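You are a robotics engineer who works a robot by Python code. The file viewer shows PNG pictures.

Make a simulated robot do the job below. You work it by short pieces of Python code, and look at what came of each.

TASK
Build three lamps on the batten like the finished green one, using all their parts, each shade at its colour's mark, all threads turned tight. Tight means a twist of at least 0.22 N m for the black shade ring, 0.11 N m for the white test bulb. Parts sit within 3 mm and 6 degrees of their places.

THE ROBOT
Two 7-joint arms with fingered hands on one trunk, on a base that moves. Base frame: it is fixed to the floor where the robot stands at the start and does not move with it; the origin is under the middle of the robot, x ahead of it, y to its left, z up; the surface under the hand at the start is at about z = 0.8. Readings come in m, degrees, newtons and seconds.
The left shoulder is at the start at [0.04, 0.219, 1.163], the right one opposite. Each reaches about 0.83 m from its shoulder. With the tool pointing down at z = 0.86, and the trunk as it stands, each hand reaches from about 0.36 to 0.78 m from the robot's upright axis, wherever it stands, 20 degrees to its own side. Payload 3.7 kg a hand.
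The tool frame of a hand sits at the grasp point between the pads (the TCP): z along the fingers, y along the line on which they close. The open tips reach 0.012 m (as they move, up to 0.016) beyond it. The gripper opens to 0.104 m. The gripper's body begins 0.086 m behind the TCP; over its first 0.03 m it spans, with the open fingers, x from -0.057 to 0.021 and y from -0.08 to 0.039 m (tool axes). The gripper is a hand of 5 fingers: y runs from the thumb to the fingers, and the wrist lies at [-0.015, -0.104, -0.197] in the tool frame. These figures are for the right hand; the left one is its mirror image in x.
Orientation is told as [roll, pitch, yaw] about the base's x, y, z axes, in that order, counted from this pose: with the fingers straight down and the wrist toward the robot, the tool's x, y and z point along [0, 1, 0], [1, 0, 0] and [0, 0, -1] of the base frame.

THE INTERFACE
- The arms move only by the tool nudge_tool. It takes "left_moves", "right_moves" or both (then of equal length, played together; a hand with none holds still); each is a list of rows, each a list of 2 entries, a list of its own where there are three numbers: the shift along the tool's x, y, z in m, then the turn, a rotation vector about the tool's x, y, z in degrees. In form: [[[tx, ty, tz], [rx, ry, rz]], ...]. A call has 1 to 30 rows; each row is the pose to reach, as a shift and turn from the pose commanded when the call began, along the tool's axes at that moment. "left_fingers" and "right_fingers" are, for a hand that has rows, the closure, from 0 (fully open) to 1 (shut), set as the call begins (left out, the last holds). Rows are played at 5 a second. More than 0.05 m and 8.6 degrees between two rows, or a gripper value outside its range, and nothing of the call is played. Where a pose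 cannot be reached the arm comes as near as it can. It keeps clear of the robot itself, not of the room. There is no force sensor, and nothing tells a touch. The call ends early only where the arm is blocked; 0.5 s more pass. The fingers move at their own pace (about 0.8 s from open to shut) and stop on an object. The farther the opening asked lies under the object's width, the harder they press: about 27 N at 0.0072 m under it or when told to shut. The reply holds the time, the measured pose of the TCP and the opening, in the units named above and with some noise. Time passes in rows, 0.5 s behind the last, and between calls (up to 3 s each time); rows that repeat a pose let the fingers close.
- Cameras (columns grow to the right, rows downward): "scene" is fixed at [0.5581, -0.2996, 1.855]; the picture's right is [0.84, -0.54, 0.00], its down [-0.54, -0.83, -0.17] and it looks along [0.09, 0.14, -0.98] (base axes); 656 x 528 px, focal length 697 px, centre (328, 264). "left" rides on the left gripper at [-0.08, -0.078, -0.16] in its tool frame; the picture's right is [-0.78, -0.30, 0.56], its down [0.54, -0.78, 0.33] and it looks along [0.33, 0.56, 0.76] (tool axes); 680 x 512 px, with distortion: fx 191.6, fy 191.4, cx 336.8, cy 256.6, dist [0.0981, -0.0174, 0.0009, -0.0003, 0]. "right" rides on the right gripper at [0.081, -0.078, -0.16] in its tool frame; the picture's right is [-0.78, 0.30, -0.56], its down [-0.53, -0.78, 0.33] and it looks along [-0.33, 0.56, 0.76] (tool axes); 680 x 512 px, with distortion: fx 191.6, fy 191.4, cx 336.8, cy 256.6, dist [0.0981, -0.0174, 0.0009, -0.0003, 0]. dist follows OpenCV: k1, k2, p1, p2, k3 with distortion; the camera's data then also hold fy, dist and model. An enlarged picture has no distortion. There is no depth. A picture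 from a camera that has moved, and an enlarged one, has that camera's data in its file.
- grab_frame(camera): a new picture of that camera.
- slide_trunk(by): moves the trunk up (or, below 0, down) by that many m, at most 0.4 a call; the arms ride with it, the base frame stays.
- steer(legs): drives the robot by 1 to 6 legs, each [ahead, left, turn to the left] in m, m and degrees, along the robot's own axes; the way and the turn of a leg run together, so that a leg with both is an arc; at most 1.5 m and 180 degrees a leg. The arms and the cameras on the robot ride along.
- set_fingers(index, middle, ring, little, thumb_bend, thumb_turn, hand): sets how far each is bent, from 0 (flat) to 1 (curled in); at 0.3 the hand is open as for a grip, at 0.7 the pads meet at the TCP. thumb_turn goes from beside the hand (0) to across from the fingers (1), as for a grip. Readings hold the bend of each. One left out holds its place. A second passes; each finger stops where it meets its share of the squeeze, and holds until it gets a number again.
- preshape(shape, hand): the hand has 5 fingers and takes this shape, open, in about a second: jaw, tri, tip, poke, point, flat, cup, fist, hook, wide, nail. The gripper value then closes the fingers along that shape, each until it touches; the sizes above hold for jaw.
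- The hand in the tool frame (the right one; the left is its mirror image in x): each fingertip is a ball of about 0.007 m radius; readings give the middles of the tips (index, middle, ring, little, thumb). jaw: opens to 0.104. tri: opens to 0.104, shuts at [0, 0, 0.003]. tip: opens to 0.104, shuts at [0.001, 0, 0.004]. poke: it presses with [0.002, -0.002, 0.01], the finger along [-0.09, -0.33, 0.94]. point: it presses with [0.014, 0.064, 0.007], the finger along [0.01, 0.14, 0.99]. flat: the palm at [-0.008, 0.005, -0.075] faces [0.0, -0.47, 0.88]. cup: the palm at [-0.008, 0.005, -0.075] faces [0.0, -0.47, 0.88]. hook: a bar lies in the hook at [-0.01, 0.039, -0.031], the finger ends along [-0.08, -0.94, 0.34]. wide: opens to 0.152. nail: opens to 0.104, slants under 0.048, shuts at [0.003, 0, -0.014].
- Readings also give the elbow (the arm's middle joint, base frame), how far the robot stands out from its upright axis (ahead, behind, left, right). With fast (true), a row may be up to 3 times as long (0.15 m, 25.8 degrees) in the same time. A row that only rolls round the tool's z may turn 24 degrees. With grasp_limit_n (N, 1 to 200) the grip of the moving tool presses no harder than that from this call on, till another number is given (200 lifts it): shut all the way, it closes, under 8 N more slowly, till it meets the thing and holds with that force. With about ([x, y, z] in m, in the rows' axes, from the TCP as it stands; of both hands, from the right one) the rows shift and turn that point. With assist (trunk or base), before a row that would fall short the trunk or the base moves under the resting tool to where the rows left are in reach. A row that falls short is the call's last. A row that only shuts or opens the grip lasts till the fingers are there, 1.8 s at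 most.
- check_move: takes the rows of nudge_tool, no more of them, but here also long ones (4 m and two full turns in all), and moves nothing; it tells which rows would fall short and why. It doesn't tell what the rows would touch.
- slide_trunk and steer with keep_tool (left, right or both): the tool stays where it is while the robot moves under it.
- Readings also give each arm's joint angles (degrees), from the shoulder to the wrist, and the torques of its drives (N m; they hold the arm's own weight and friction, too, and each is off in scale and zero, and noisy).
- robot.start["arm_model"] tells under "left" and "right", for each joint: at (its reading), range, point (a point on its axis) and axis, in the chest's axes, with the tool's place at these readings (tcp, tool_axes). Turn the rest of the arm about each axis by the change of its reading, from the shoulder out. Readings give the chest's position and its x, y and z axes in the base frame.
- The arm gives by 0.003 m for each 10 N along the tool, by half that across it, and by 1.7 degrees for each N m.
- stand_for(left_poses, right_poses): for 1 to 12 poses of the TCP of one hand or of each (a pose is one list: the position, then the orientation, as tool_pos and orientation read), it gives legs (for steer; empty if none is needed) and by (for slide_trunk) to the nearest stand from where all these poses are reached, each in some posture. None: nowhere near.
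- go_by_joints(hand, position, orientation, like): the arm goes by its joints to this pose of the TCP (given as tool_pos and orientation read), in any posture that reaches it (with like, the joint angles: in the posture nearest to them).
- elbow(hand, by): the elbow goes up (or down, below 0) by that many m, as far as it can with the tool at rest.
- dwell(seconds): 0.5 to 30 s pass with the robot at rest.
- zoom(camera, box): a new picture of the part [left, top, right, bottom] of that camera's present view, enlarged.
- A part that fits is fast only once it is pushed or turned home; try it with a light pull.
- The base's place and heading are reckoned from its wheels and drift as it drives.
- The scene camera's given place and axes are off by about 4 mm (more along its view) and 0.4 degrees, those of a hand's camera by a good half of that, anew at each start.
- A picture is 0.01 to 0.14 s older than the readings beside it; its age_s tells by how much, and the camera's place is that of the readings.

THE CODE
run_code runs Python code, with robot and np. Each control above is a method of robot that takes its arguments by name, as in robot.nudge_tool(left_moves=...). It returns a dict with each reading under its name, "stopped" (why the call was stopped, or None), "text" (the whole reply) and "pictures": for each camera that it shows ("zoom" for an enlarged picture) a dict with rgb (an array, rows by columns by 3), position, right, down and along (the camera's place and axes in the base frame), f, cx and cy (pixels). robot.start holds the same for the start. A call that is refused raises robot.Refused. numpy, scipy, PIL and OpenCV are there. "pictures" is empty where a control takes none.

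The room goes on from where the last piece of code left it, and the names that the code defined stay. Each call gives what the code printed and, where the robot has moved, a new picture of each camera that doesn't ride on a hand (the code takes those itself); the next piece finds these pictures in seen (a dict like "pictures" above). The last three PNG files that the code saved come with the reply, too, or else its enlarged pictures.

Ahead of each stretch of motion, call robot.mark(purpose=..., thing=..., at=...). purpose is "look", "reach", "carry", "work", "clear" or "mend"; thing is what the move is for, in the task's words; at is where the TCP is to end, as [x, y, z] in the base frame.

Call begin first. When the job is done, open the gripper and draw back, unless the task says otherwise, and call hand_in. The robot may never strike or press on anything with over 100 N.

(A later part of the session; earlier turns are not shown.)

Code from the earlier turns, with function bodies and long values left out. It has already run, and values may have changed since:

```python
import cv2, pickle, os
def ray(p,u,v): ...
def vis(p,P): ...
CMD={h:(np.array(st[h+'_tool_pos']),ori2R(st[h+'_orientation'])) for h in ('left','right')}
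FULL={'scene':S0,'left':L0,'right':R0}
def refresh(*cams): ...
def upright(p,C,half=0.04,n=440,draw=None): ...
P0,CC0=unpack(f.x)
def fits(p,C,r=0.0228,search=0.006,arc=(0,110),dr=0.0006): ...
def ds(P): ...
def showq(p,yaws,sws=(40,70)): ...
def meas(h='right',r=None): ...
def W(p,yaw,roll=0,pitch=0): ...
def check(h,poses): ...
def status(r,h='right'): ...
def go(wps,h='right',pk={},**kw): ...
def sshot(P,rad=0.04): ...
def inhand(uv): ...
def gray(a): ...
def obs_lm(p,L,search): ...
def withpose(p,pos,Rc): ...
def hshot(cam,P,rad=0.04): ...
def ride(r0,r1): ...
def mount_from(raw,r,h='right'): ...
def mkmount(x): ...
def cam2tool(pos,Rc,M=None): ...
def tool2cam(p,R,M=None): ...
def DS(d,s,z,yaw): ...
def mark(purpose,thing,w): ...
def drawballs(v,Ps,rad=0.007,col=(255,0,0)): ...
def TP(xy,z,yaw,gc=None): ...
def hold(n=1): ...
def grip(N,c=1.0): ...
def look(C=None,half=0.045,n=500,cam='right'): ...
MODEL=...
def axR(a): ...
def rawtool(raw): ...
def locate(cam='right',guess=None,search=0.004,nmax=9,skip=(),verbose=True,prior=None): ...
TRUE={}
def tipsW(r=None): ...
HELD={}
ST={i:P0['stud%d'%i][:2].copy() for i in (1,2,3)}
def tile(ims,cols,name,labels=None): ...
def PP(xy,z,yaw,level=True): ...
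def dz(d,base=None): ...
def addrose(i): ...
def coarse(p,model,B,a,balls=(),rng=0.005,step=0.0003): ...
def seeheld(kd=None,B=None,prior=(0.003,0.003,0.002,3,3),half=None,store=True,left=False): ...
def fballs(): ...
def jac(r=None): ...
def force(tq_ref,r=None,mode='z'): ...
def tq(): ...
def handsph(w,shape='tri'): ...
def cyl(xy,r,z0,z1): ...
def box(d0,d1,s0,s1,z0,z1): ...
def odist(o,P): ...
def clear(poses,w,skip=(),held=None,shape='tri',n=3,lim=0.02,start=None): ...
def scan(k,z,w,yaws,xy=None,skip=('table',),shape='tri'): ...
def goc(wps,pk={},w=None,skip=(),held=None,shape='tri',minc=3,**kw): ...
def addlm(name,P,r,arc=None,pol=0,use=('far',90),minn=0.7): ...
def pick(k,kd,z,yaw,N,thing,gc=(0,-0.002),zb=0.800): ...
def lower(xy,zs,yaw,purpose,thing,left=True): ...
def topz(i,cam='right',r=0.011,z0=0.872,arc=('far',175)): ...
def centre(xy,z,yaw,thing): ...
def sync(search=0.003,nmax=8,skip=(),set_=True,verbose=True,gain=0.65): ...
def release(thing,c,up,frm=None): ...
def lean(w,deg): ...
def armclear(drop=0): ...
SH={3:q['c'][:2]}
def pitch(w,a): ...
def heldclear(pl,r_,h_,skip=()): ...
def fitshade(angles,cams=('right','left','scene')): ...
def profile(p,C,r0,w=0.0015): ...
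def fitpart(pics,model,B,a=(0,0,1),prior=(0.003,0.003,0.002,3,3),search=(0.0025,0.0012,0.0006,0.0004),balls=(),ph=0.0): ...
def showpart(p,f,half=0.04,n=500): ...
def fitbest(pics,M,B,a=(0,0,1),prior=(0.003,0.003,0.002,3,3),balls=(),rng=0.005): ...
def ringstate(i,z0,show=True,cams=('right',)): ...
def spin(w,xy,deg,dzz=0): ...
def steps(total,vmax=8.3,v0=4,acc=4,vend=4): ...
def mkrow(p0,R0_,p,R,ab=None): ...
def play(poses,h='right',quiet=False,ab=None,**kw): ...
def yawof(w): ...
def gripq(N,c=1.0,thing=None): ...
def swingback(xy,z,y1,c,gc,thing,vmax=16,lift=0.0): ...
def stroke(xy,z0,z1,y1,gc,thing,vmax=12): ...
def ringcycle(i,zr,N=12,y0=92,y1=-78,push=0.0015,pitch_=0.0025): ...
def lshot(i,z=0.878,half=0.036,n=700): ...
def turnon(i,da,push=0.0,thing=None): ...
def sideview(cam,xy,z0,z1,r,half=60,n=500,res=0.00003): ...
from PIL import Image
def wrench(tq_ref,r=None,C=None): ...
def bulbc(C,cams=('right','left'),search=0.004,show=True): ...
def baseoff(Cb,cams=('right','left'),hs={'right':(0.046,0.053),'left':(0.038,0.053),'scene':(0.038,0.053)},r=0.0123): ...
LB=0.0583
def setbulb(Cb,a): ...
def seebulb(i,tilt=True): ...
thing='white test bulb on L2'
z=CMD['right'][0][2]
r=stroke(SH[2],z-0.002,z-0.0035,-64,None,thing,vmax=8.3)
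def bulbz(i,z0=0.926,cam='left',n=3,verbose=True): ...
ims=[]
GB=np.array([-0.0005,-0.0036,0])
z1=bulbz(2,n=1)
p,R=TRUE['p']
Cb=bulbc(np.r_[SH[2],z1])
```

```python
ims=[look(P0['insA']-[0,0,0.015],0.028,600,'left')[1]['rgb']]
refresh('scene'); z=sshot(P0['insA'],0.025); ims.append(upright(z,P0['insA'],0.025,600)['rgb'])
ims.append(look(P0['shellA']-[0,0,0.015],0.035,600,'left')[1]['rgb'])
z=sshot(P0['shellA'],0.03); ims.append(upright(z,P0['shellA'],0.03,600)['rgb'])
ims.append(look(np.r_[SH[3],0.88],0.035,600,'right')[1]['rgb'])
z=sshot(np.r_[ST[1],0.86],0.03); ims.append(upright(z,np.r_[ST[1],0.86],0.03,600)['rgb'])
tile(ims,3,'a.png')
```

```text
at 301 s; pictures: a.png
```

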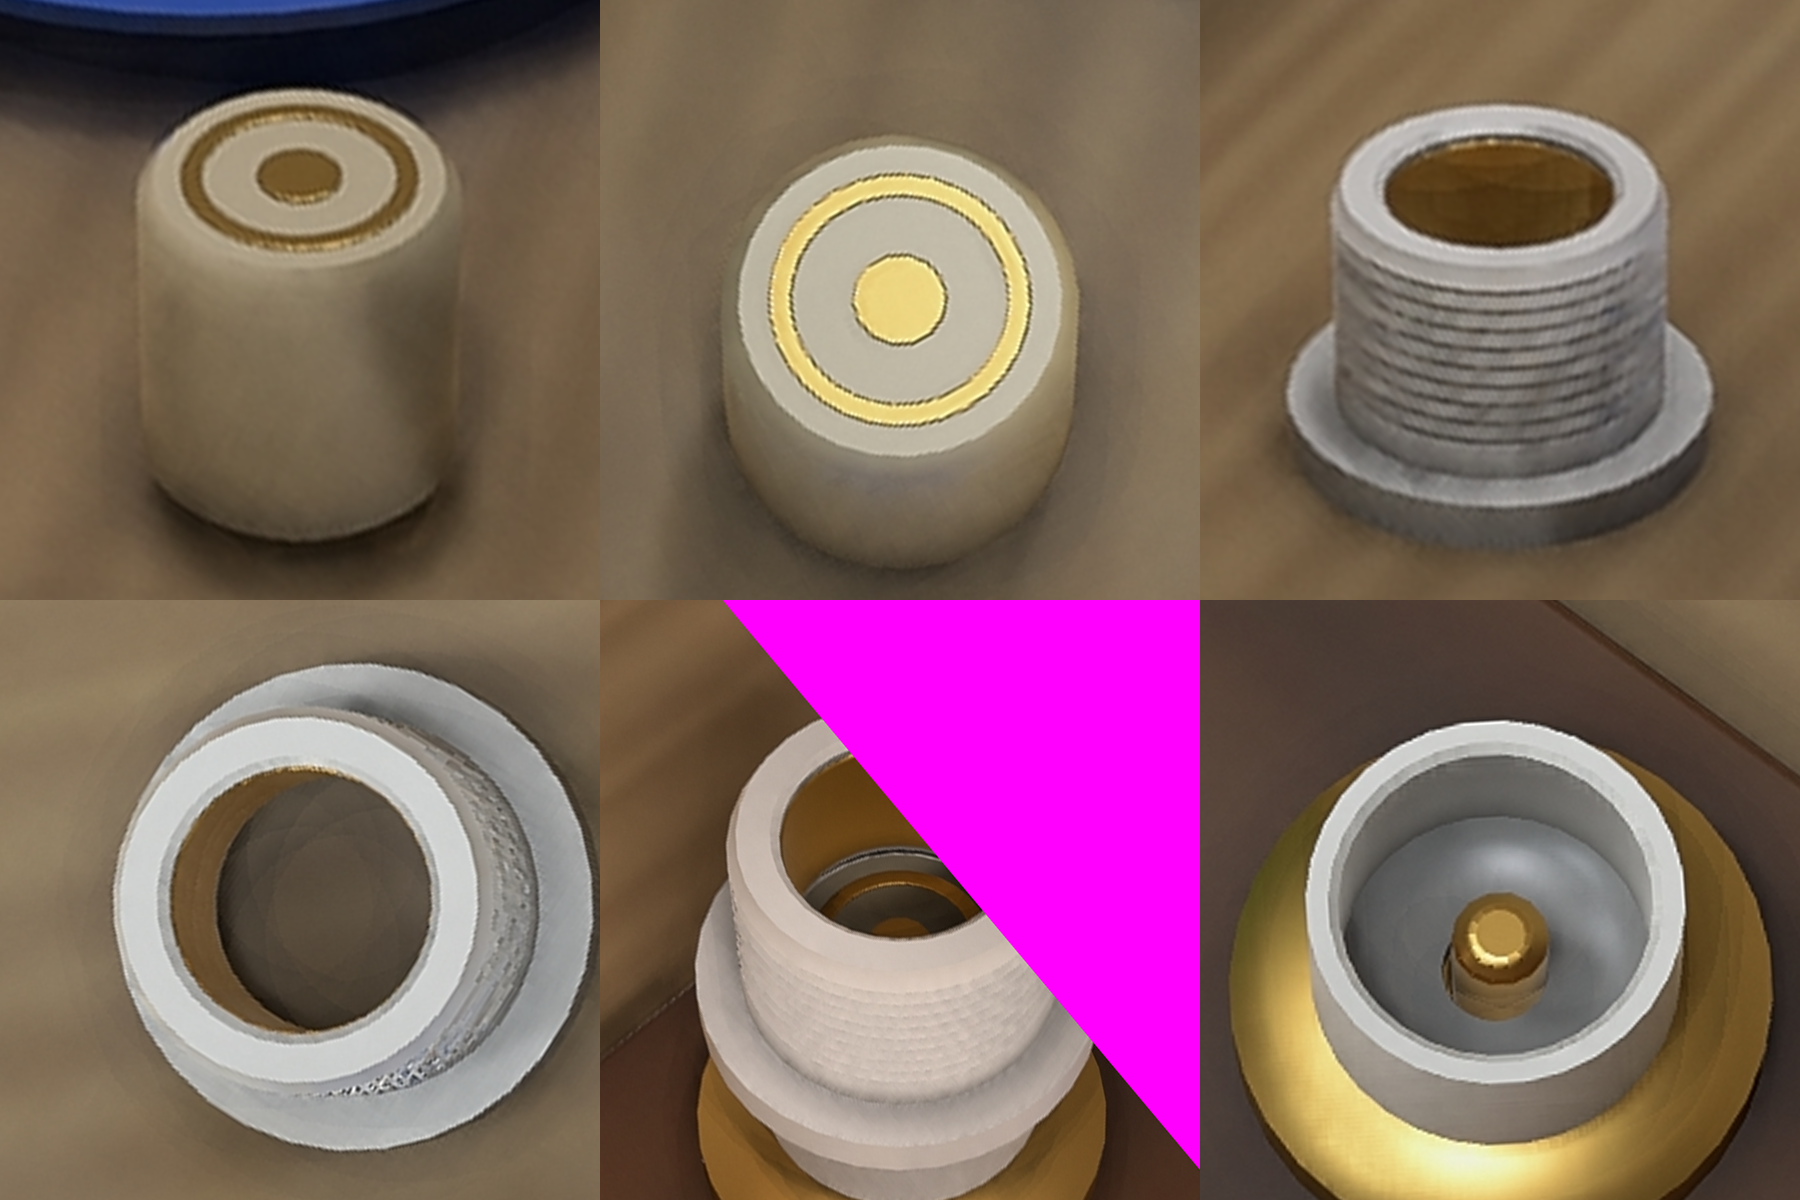

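```python
g=TP(SH[2],0.9243+0.0018,74,gc=GB); mark('reach',thing,g); play([g],quiet=True); t0=tq()
gripq(10,thing=thing); z=CMD['right'][0][2]; bulbz(2,n=1)
r=stroke(SH[2],z-0.003,z-0.0035,-64,None,thing); print(r['right_fingertips'],tq())
sync(set_=False,skip=('blue',)); p,R=TRUE['p']; z1=bulbz(2,n=1); Cb=bulbc(np.r_[SH[2],z1]); print('in tool',R.T@(Cb-p))
wrench(np.array([15.61,0.81,5.31,-1.46,-1.4,-0.88,0.18]))
tile([look(Cb-[0,0,0.025],0.04,600)[1]['rgb'],look(Cb-[0,0,0.025],0.045,600,'left')[1]['rgb']],2,'a.png')
```

```text
L2 bulb z 0.92429 +-0.00000 lateral 0.53 mm rms 0.06
t=307.1 right pos [ 0.7801 -0.204   0.9263] ori [  0.3  -0.2 -48.2] err mm [ 0.1 -0.8  3.7] deg [ 0.05 -0.36 -0.19] open 0.0346 q [90.2, 51.7, -97.8, 101.4, 54.5, -97.8, 113.9] chest z 1.163 
[[0.0081, 0.0223, 0.0041], [-0.0092, 0.0226, 0.0039], [-0.0243, -0.0051, -0.0638], [-0.0372, -0.0058, -0.0695], [-0.0002, -0.0304, 0.0036]] [12.71  0.24  4.07 -1.21 -0.41 -0.67  0.11]
locate right r1:0.0 shift [ 0.3 -0.2  0.4] [ 0.02  0.02 -0.  ] sd 0.82
true [ 0.7803 -0.2051  0.9261] [  0.24  -0.34 -48.1 ] minus cmd mm [ 0.28 -1.91  3.51] deg [-0.09 -0.4  -0.09]
L2 bulb z 0.92422 +-0.00000 lateral -1.09 mm rms 0.07
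right rms 0.00004 n 27; left rms 0.00004 n 30; centre [ 0.7768 -0.2025  0.9242] gap mm [np.float64(0.43), np.float64(0.43)]
in tool [-0.0008 -0.0043  0.0019]
hand exerts F [-0.6  1.3 -4.9] M [ 0.08  0.15 -0.09] sd Mz 0.16
at 307 s; pictures: scene, a.png
```

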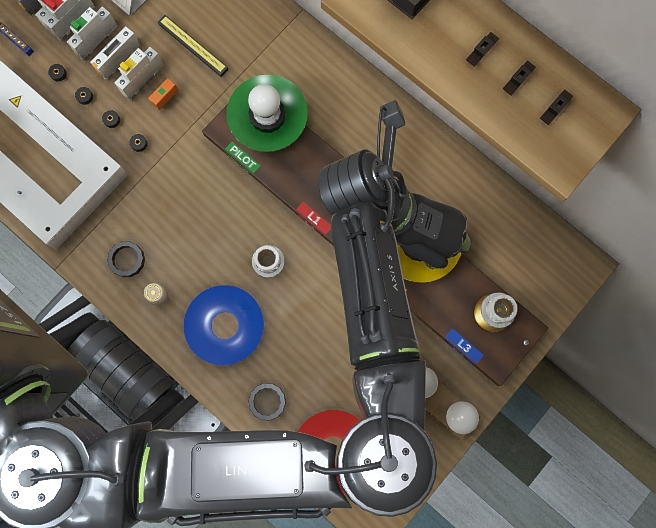

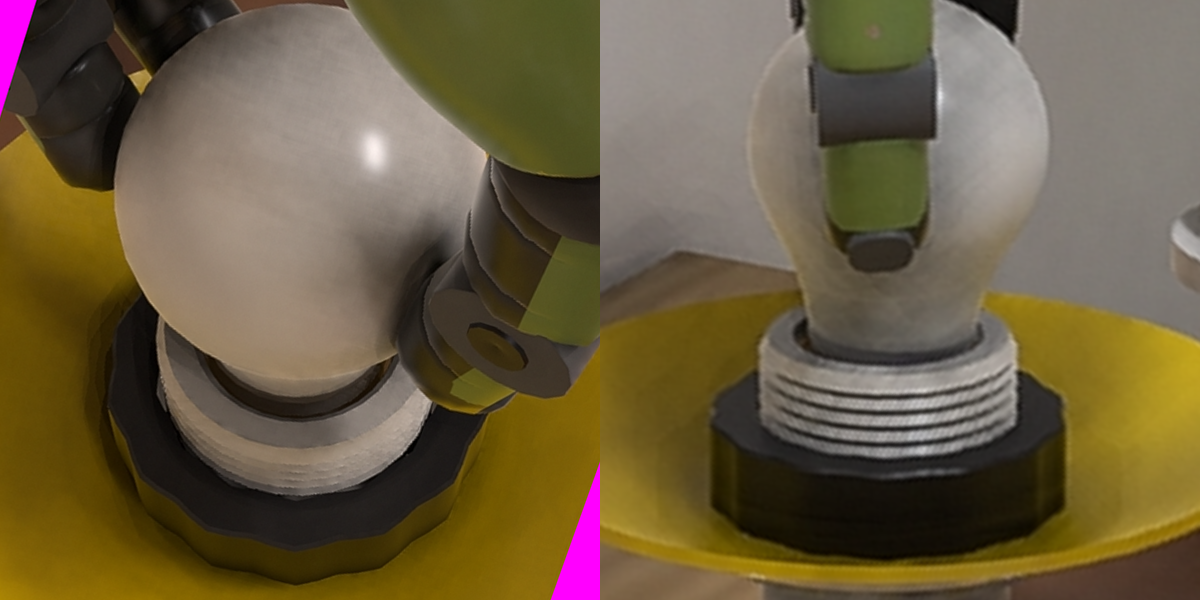

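```python
t0=tq(); b=CMD['right']; rows=[dz(d,b) for d in (0.003,0.006,0.009)]; mark('work',thing,rows[-1]); play(rows); print(force(t0),tq())
z1=bulbz(2,z0=0.928,n=1)
tile([look(np.r_[SH[2],0.9],0.04,600)[1]['rgb'],look(np.r_[SH[2],0.9],0.045,600,'left')[1]['rgb']],2,'a.png')
```

```text
t=307.9 right pos [ 0.7796 -0.2039  0.9317] ori [  0.   -0.2 -48.3] err mm [-0.4 -0.7  0.1] deg [-0.15 -0.13 -0.29] open 0.0346 q [90.8, 51.7, -97.3, 101.2, 55.1, -98.5, 113.1] chest z 1.1629 
Fz -5.8 | F(robot axes) [-0.9  1.2 -5.1] [16.02  1.13  5.28 -1.56 -1.22 -0.81  0.1 ]
L2 bulb z 0.92996 +-0.00000 lateral -1.88 mm rms 0.06
at 308 s; pictures: scene, a.png
```

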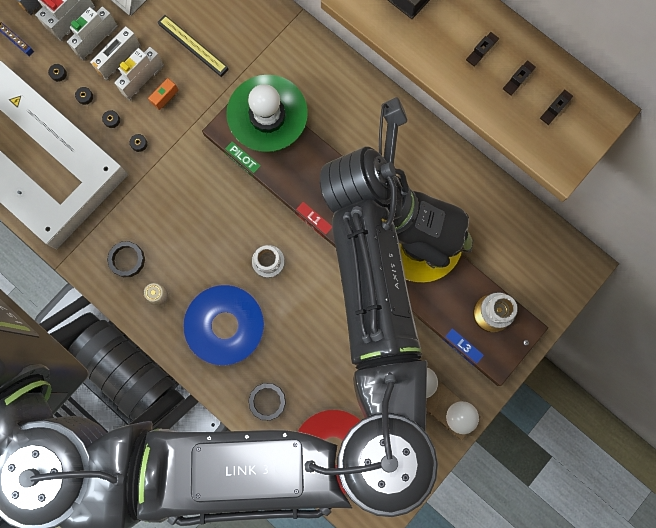

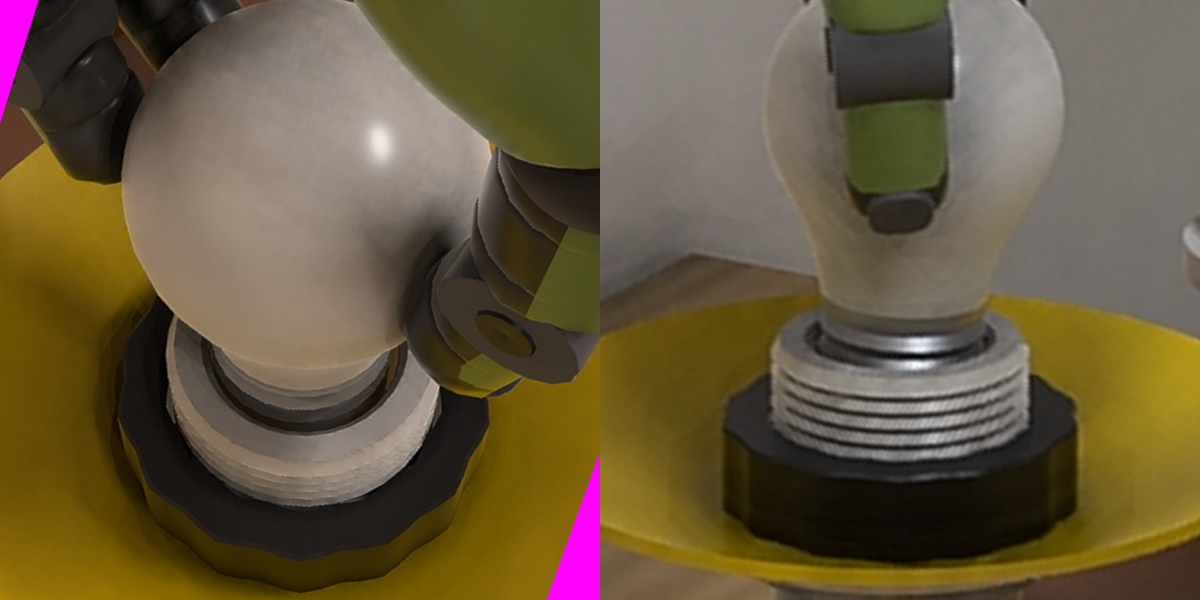

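```python
b=CMD['right']; A=steps(74-yawof(b),vmax=8.3); rows=[spin(b,SH[2],a,0.026*a/A[-1]) for a in A]
print(check('right',rows),clear(rows,0.045,skip=('L2','table'),lim=0.04))
mark('mend',thing,rows[-1]); play(rows); sync(skip=('blue',))
HELD['C']=np.array([-0.0008,-0.0043,0.0019]); Cb,a,ims=seebulb(2); setbulb(Cb,a)
tile([look(Cb-[0,0,0.04],0.04,600)[1]['rgb'],look(Cb-[0,0,0.04],0.045,600,'left')[1]['rgb']],2,'a.png')
```

```text
every row is in reach {'shelf': 25}
t=311.8 right pos [ 0.7767 -0.2008  0.9568] ori [ 0.  -0.3 89.7] err mm [-0.  -3.5 -0.8] deg [ 0.3  -0.   -0.29] open 0.0358 q [88.8, 61.4, -89.5, 75.7, 122.8, -71.5, -65.2] chest z 1.1629 
locate right s3:1.4 lab2:0.4 r3:2.9 shellA:0.7 lab1:0.1 pbulb:0.3 labP:0.6 insA:0.5 shift [-0.1 -1.  -0. ] [-0.03 -0.14  0.08] sd 0.26
true [ 0.7766 -0.1985  0.9577] [ 0.12 -0.12 89.92] minus cmd mm [-0.14 -1.18  0.1 ] deg [ 0.12  0.12 -0.07]
right rms 0.00004 n 28; left rms 0.00006 n 30; centre [ 0.7779 -0.2025  0.9554] gap mm [np.float64(0.11), np.float64(0.11)]
right off -1.55 mm r 0.0128; left off 0.90 mm r 0.0122; tilt deg [ 2.13 -0.49] cond 1.1
centre off mm [ 0.67 -1.57] base off [-1.19 -1.15]
centre in tool mm [-1.32 -4.    2.28] axis in tool [-2.01 -0.37]
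at 312 s; pictures: scene, a.png
```

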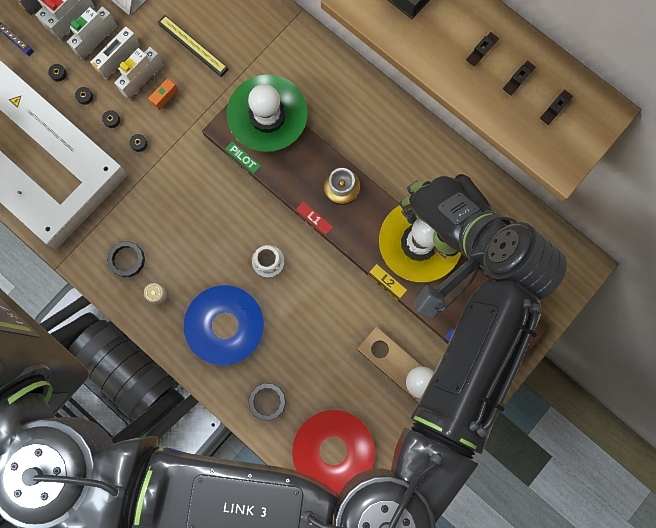

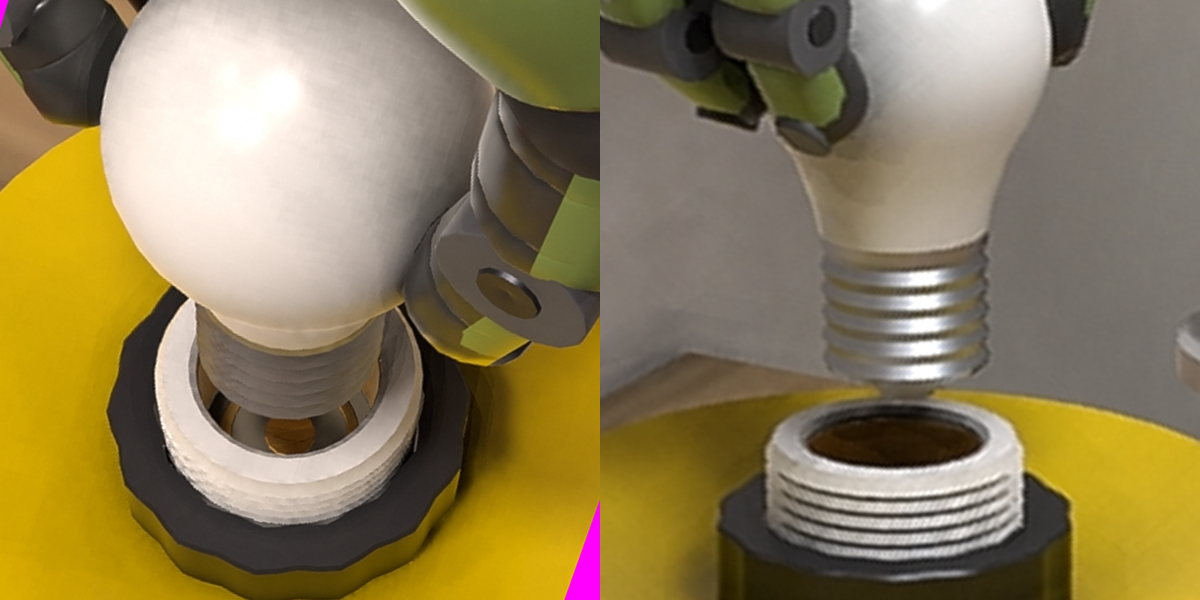

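```python
def BP(xy,zc,yaw): return PP(xy,zc-LB,yaw)
w=BP(SH[2],0.948,74); mark('mend',thing,w); play([BP(SH[2],0.9525,74),w],quiet=True); sync(skip=('blue','r3','s3'))
Cb,a,ims=seebulb(2); setbulb(Cb,a)
tile([look(Cb-[0,0,0.04],0.04,600)[1]['rgb'],look(Cb-[0,0,0.04],0.045,600,'left')[1]['rgb']],2,'a.png')
```

```text
locate right lab2:0.2 shellA:0.3 lab1:0.3 pbulb:0.3 labP:0.4 insA:0.2 shift [ 0.5 -1.8  1.3] [ 0.08 -0.09 -0.05] sd 0.41
true [ 0.7751 -0.1974  0.9505] [-1.74  0.53 89.88] minus cmd mm [-0.75 -0.5   0.32] deg [-0.16  0.28 -0.1 ]
right rms 0.00005 n 32; left rms 0.00007 n 33; centre [ 0.7767 -0.2012  0.9484] gap mm [np.float64(0.34), np.float64(0.34)]
right off -0.15 mm r 0.0128; left off 0.05 mm r 0.0123; tilt deg [ 0.17 -0.08] cond 1.1
centre off mm [-0.57 -0.35] base off [-0.72 -0.28]
centre in tool mm [-1.53 -3.84  2.24] axis in tool [-1.91 -0.61]
at 313 s; pictures: scene, a.png
```

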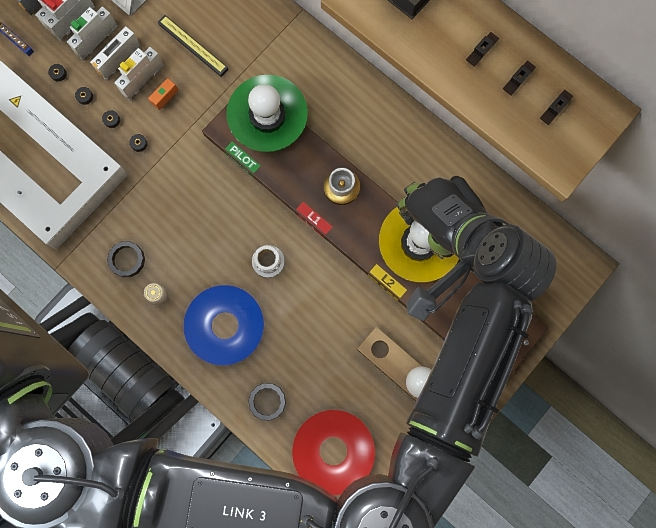

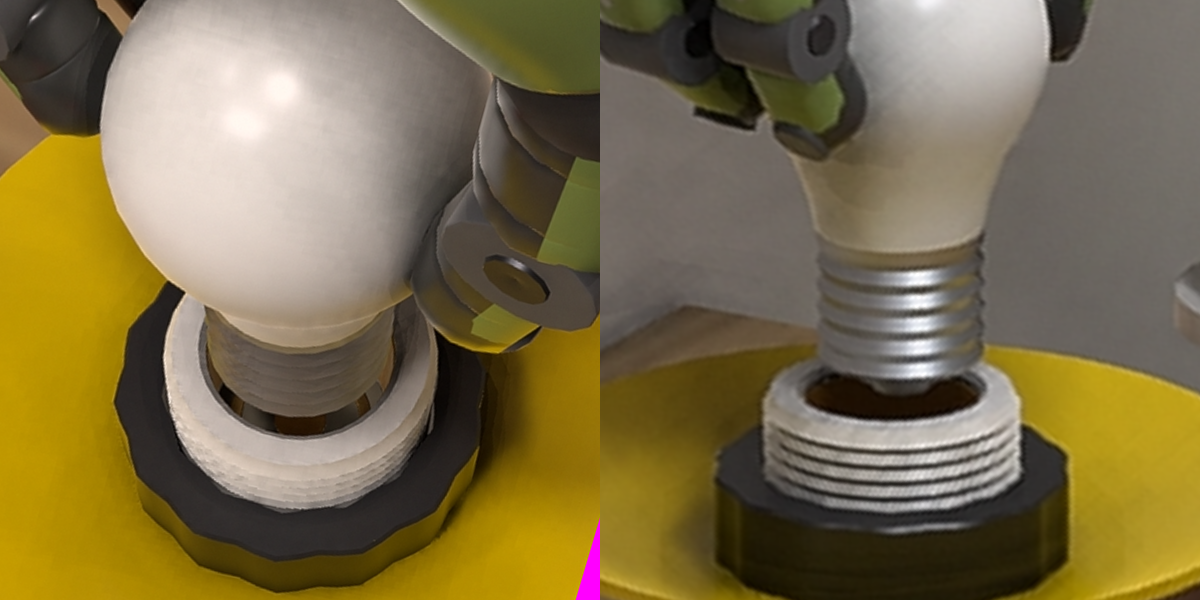

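```python
def bulbdown(i,zs,yaw,corr_=(0,0),purpose='mend'):
    t0=tq(); rows=[BP(SH[i]+np.array(corr_),z,yaw) for z in zs]; mark(purpose,'white test bulb on L%d'%i,rows[-1]); play(rows,quiet=True); print(force(t0),tq())
    sync(set_=False,skip=('blue','r3','s3')); Cb,a,_=seebulb(i,tilt=False); p,R=TRUE['p']; print('z %.4f asked %.4f'%(Cb[2],zs[-1]),'in tool',R.T@(Cb-p))
    tile([look(Cb-[0,0,0.03],0.04,600)[1]['rgb'],look(Cb-[0,0,0.03],0.045,600,'left')[1]['rgb']],2,'a.png'); return Cb
Cb=bulbdown(2,[0.9465,0.945,0.9435,0.942,0.9405,0.939],74,(0.0002,0.0002))
```

```text
Fz 0.6 | F(robot axes) [ 0.1 -0.2  0.6] [14.32  0.92  5.67 -0.63  0.8   0.45  0.11]
locate right lab2:0.2 shellA:0.3 lab1:0.3 pbulb:0.3 labP:0.3 insA:0.1 shift [-1.7 -1.7 -0.1] [ 0.04 -0.12 -0.02] sd 0.38
true [ 0.7762 -0.1968  0.941 ] [-1.74  0.49 89.84] minus cmd mm [ 0.4  -0.03 -0.11] deg [ 0.13  0.17 -0.14]
right rms 0.00004 n 23; left rms 0.00006 n 31; centre [ 0.7776 -0.2007  0.9392] gap mm [np.float64(0.23), np.float64(0.23)]
centre off mm [0.34 0.18] base off [0.18 0.29]
z 0.9392 asked 0.9390 in tool [-0.0013 -0.0038  0.0019]
at 314 s; pictures: scene, a.png
```

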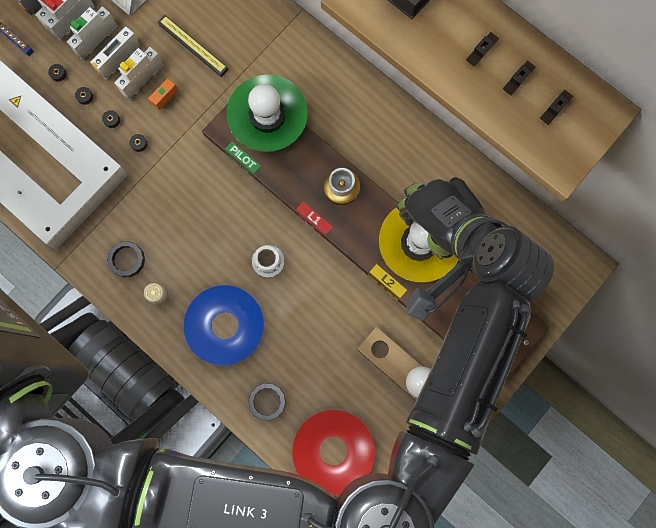

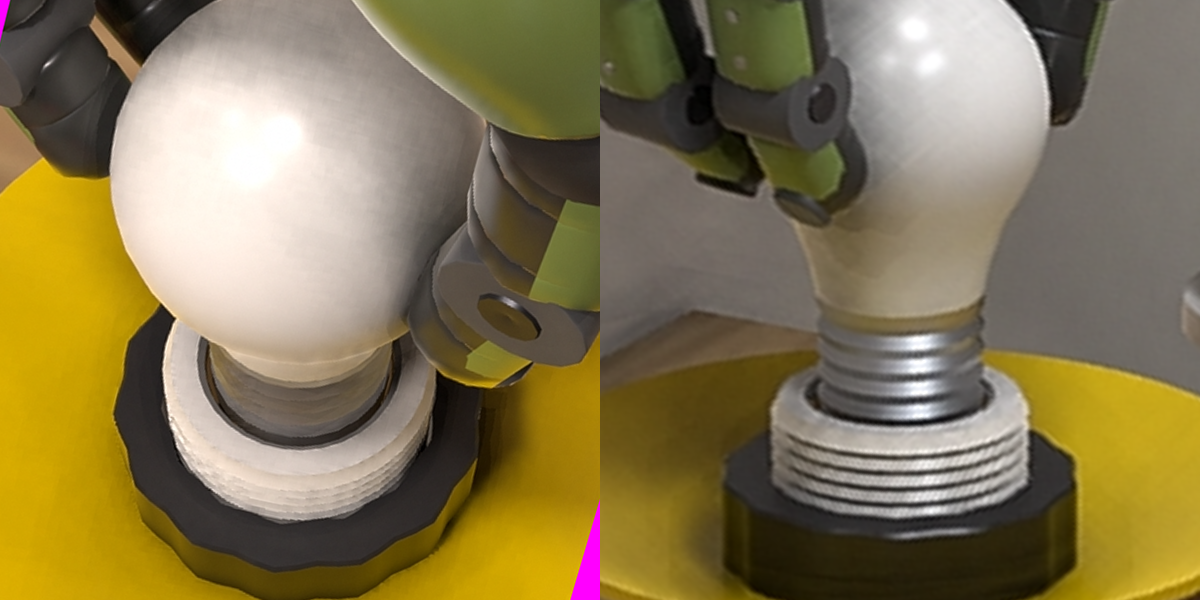

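```python
Cb=bulbdown(2,[0.938,0.937,0.936,0.935,0.934,0.933,0.932,0.931,0.930],74,(0.0001,0.0001))
```

```text
Fz -0.2 | F(robot axes) [-0.1  0.1 -0.2] [14.39  0.47  5.8  -0.94  0.8   0.42  0.08]
locate right lab2:0.2 shellA:0.4 lab1:0.2 pbulb:0.3 labP:0.3 shift [-0.  -1.3  0.2] [ 0.01 -0.12  0.08] sd 0.39
true [ 0.7765 -0.1969  0.9313] [-1.75  0.52 89.82] minus cmd mm [ 0.81  0.05 -0.82] deg [ 0.09  0.16 -0.16]
right rms 0.00004 n 26; left rms 0.00008 n 32; centre [ 0.778  -0.2007  0.9293] gap mm [np.float64(0.23), np.float64(0.23)]
centre off mm [0.72 0.22] base off [0.58 0.31]
z 0.9293 asked 0.9300 in tool [-0.0014 -0.0038  0.0021]
at 316 s; pictures: scene, a.png
```

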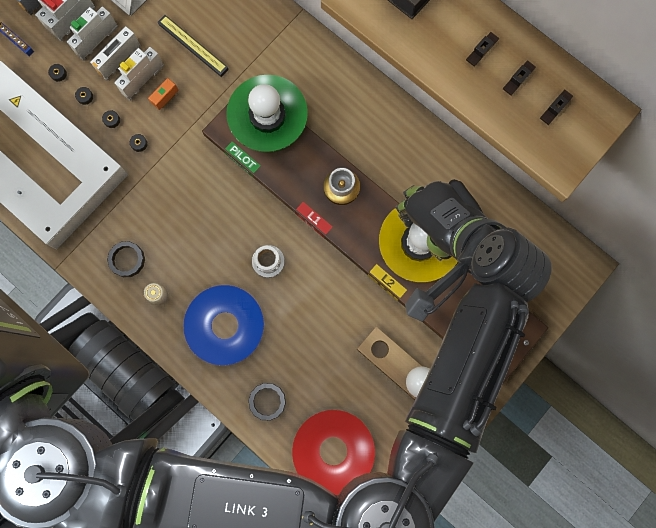

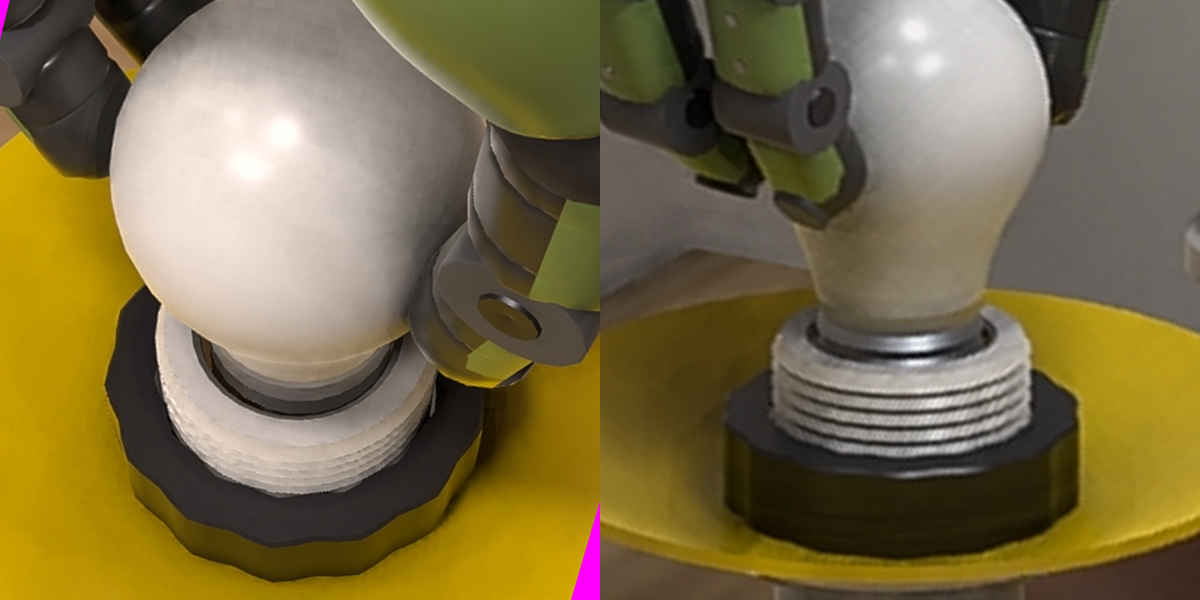

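```python
Cb=bulbdown(2,[0.9292,0.9284,0.9276,0.9268,0.926,0.9252],74,(-0.0005,-0.0001))
```

```text
Fz 0.1 | F(robot axes) [-0.   0.   0.1] [14.23  0.52  5.84 -0.96  0.78  0.42  0.09]
locate right lab2:0.6 shellA:0.1 lab1:0.3 r1:2.0 pbulb:0.4 labP:0.3 shift [-1.4 -1.5 -1.1] [-0.02 -0.06  0.02] sd 0.37
true [ 0.775  -0.1961  0.9273] [-1.76  0.53 89.84] minus cmd mm [-0.11  1.06 -0.05] deg [ 0.08  0.15 -0.14]
right rms 0.00005 n 28; left rms 0.00006 n 29; centre [ 0.7766 -0.1997  0.9252] gap mm [np.float64(0.24), np.float64(0.24)]
centre off mm [-0.6   1.17] base off [-0.74  1.24]
z 0.9252 asked 0.9252 in tool [-0.0015 -0.0036  0.0021]
at 317 s; pictures: scene, a.png
```

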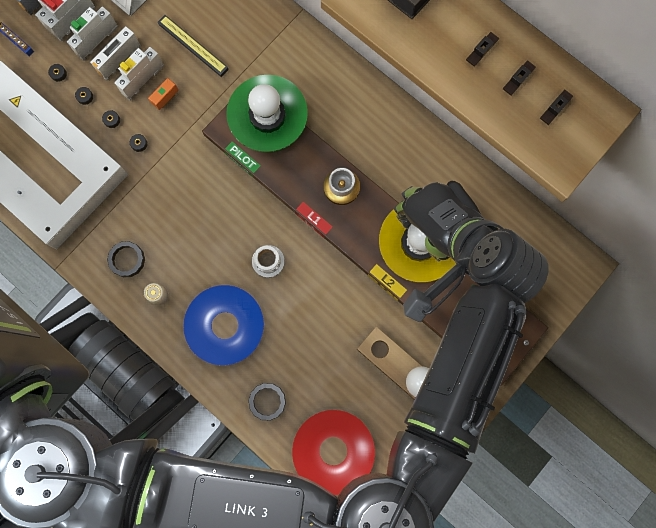

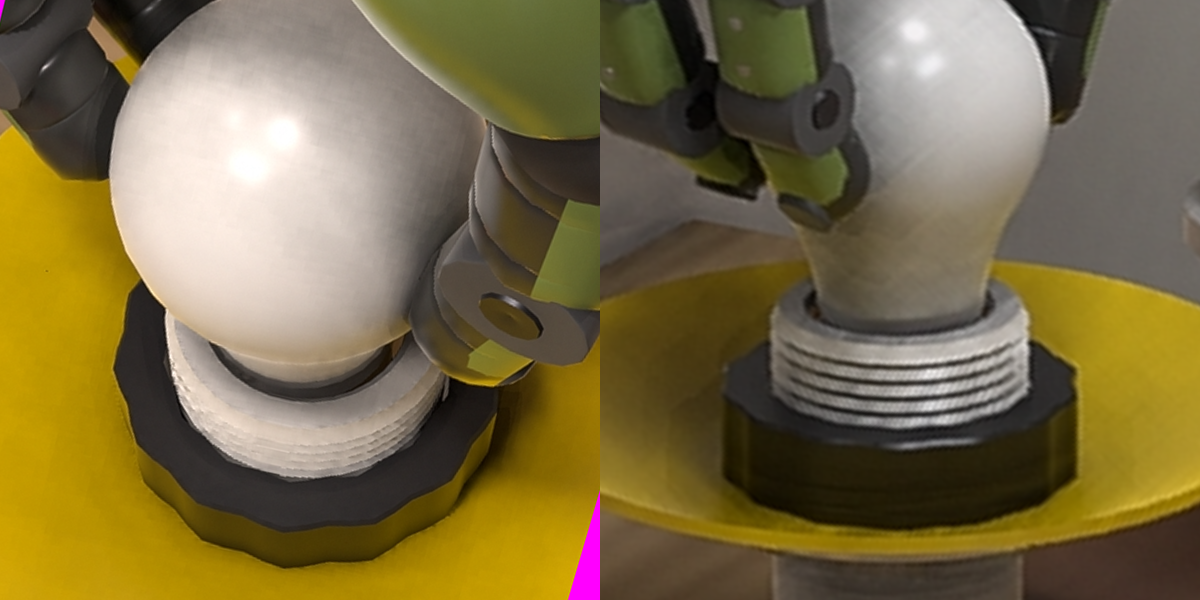

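```python
fr=ringstate(2,0.8675)
ims=[]
for i in (2,0):
    for r_,(za,zb) in ((0.0195,(0.872,0.897)),(0.019,(0.818,0.862))):
        res=(zb-za)/800
        im,zz=sideview('left',SH[i],za,zb,r_,n=380,res=res); im=np.clip(255*(im/255.)**0.6,0,255).astype(np.uint8).copy()[:800]
        for z_ in np.arange(za+0.002,zb,0.002):
            y=int((zb-z_)/res); cv2.line(im,(0,y),(14,y),(255,0,0),1); cv2.putText(im,'%.0f'%((z_-0.8)*1000),(16,y+4),0,0.4,(255,0,0),1)
        ims.append(im)
Image.fromarray(np.hstack([ims[0],ims[2],ims[1],ims[3]])).save('a.png')
tile([look(np.r_[SH[2],0.865],0.07,800,'left')[1]['rgb'],look(np.r_[SH[0],0.865],0.07,800,'left')[1]['rgb']],2,'b.png')
```

```text
ring z 0.8680 phase 6.7 off [-0.07  0.03] tilt [-0.1  -0.07] inl 0.91 n 92
at 317 s; pictures: a.png, b.png
```

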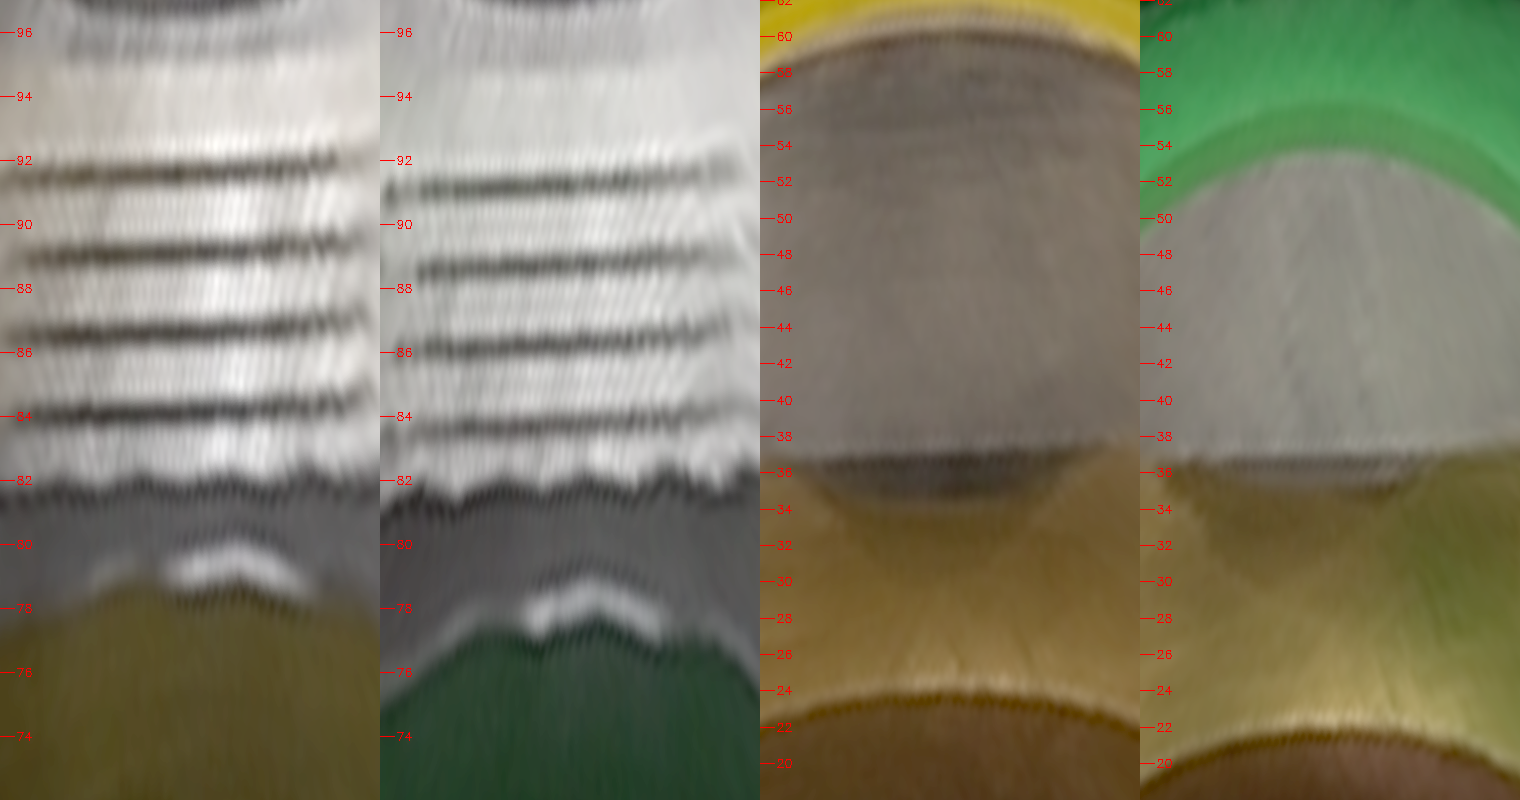

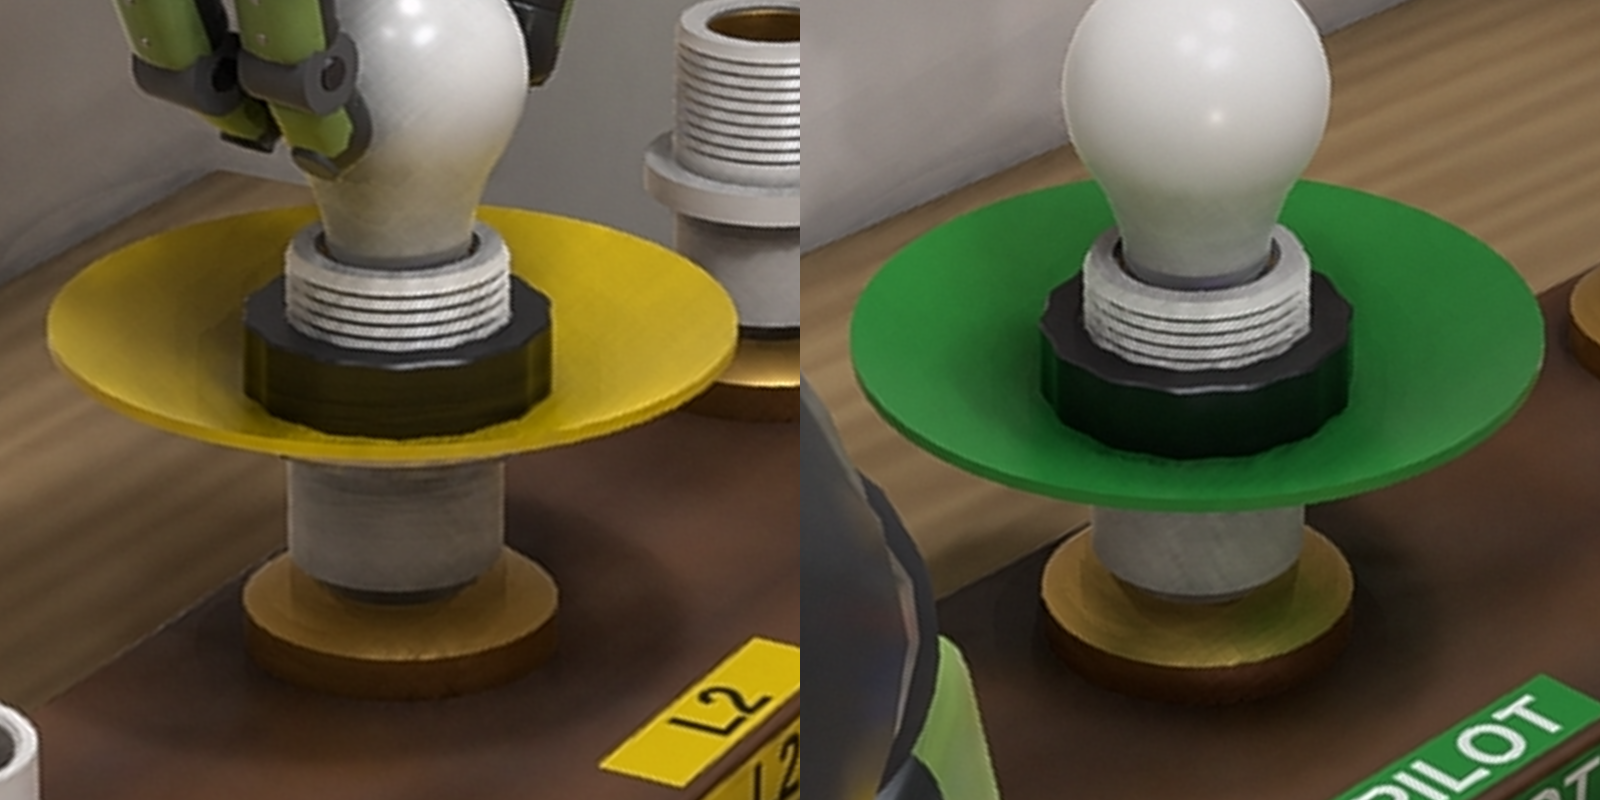

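```python
w0=BP(SH[2]+[0,-0.0003],0.9378,74); b=CMD['right']
up=[(b[0]+(w0[0]-b[0])*t,w0[1]) for t in (0.3,0.7,1.0)]
A=steps(-64-74,vmax=8.3); rows=up+[spin(w0,SH[2],a,-0.0085*a/A[-1]) for a in A]
print(check('right',rows),clear(rows,0.045,skip=('L2','table'),lim=0.04))
mark('mend',thing,rows[-1]); r=play(rows); print(r['right_fingertips'],tq())
z1=bulbz(2,z0=0.931,n=1); print('asked 0.9293')
wrench(np.array([15.61,0.81,5.31,-1.46,-1.4,-0.88,0.18]))
tile([look(np.r_[SH[2],0.9],0.04,600)[1]['rgb'],look(np.r_[SH[2],0.9],0.045,600,'left')[1]['rgb']],2,'a.png')
```

```text
every row is in reach {'shelf': 21}
t=322.0 right pos [ 0.7818 -0.2035  0.9322] ori [ -1.6   0.3 -48. ] err mm [ 1.  -1.   0.8] deg [-0.02 -0.44  0.02] open 0.0362 q [92.2, 50.6, -98.8, 99.7, 57.0, -98.7, 111.9] chest z 1.1609 
[[0.0102, 0.0231, 0.0044], [-0.0089, 0.023, 0.0045], [-0.0247, -0.0044, -0.0663], [-0.0368, -0.0048, -0.07], [0.0015, -0.0288, 0.0032]] [15.07 -0.29  5.46 -1.09 -0.84 -0.44  0.17]
L2 bulb z 0.92971 +-0.00000 lateral 0.16 mm rms 0.09
asked 0.9293
hand exerts F [ 0.4  2.2 -1.1] M [ 0.1   0.13 -0.05] sd Mz 0.15
at 322 s; pictures: scene, a.png
```

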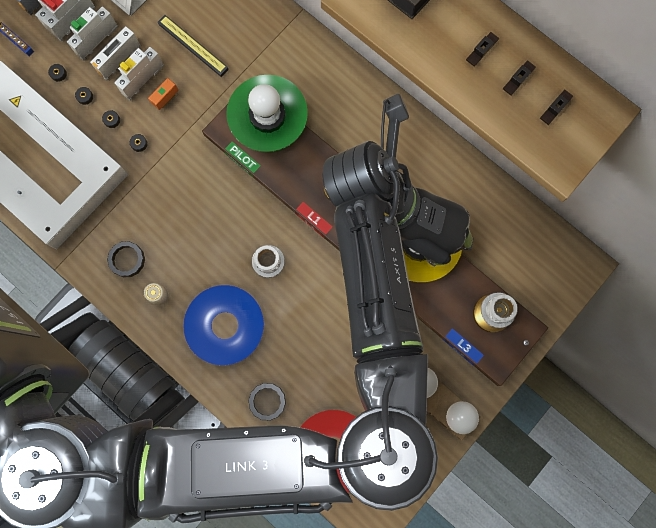

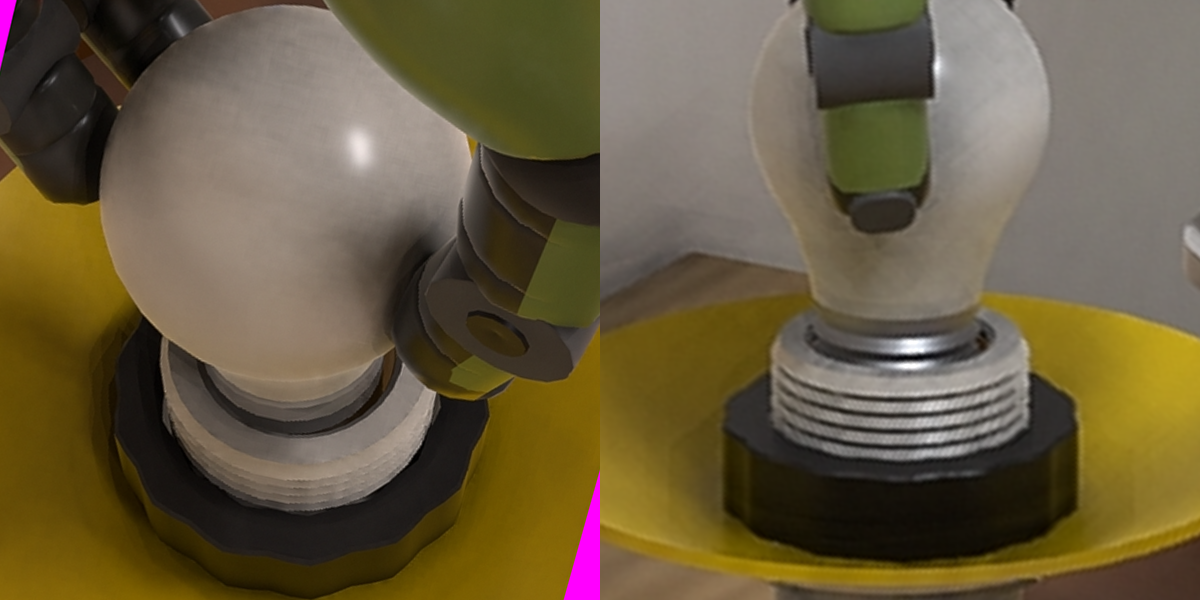

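```python
sync(set_=False,skip=('blue',))
print('cam',ds(FULL['right']['position']),[ (k,vis(FULL['right'],np.r_[ST[k],0.86])) for k in (1,3)])
refresh('scene')
ims=[look(np.r_[ST[1],0.848],0.03,800,'right')[1]['rgb']]
z=sshot(np.r_[SH[3],0.88],0.03); ims.append(upright(z,np.r_[SH[3],0.88],0.03,800)['rgb'])
tile(ims,2,'a.png'); print(MODEL['cup'],MODEL['ins'],MODEL['insT'],MODEL['shell'])
```

```text
locate right r3:0.4 red:0.2 shift [-0.2 -2.4 -1.6] [ 0.03  0.03 -0.03] sd 0.72
true [ 0.7835 -0.2016  0.9334] [ -1.64   0.25 -47.8 ] minus cmd mm [2.75 0.82 1.95] deg [-0.09 -0.45  0.22]
cam [ 0.7397 -0.303   1.0933] [(1, np.True_), (3, np.True_)]
[(0.019, 0.028, 'far', 95, 0), (0.0157, 0.027, None, 180, 0), (0.019, 0.028, 'near', 70, 0), (0.0189, 0.005, 'near', 70, 0)] [(0.011, 0.0342, None, 180, 0), (0.004, 0.0342, None, 180, 0), (0.009, 0.0342, None, 180, 0), (0.015, 0.003, 'near', 70, 0)] [(0.011, 0.0342, None, 180, 0), (0.004, 0.0342, None, 180, 0), (0.009, 0.0342, None, 180, 0)] [(0.01343, 0.0332, None, 180, 1), (0.025, 0.006, 'near', 100, 0), (0.0183, 0.034, 'far', 60, 0), (0.0183, 0.034, 'near', 70, 0)]
at 322 s; pictures: a.png
```

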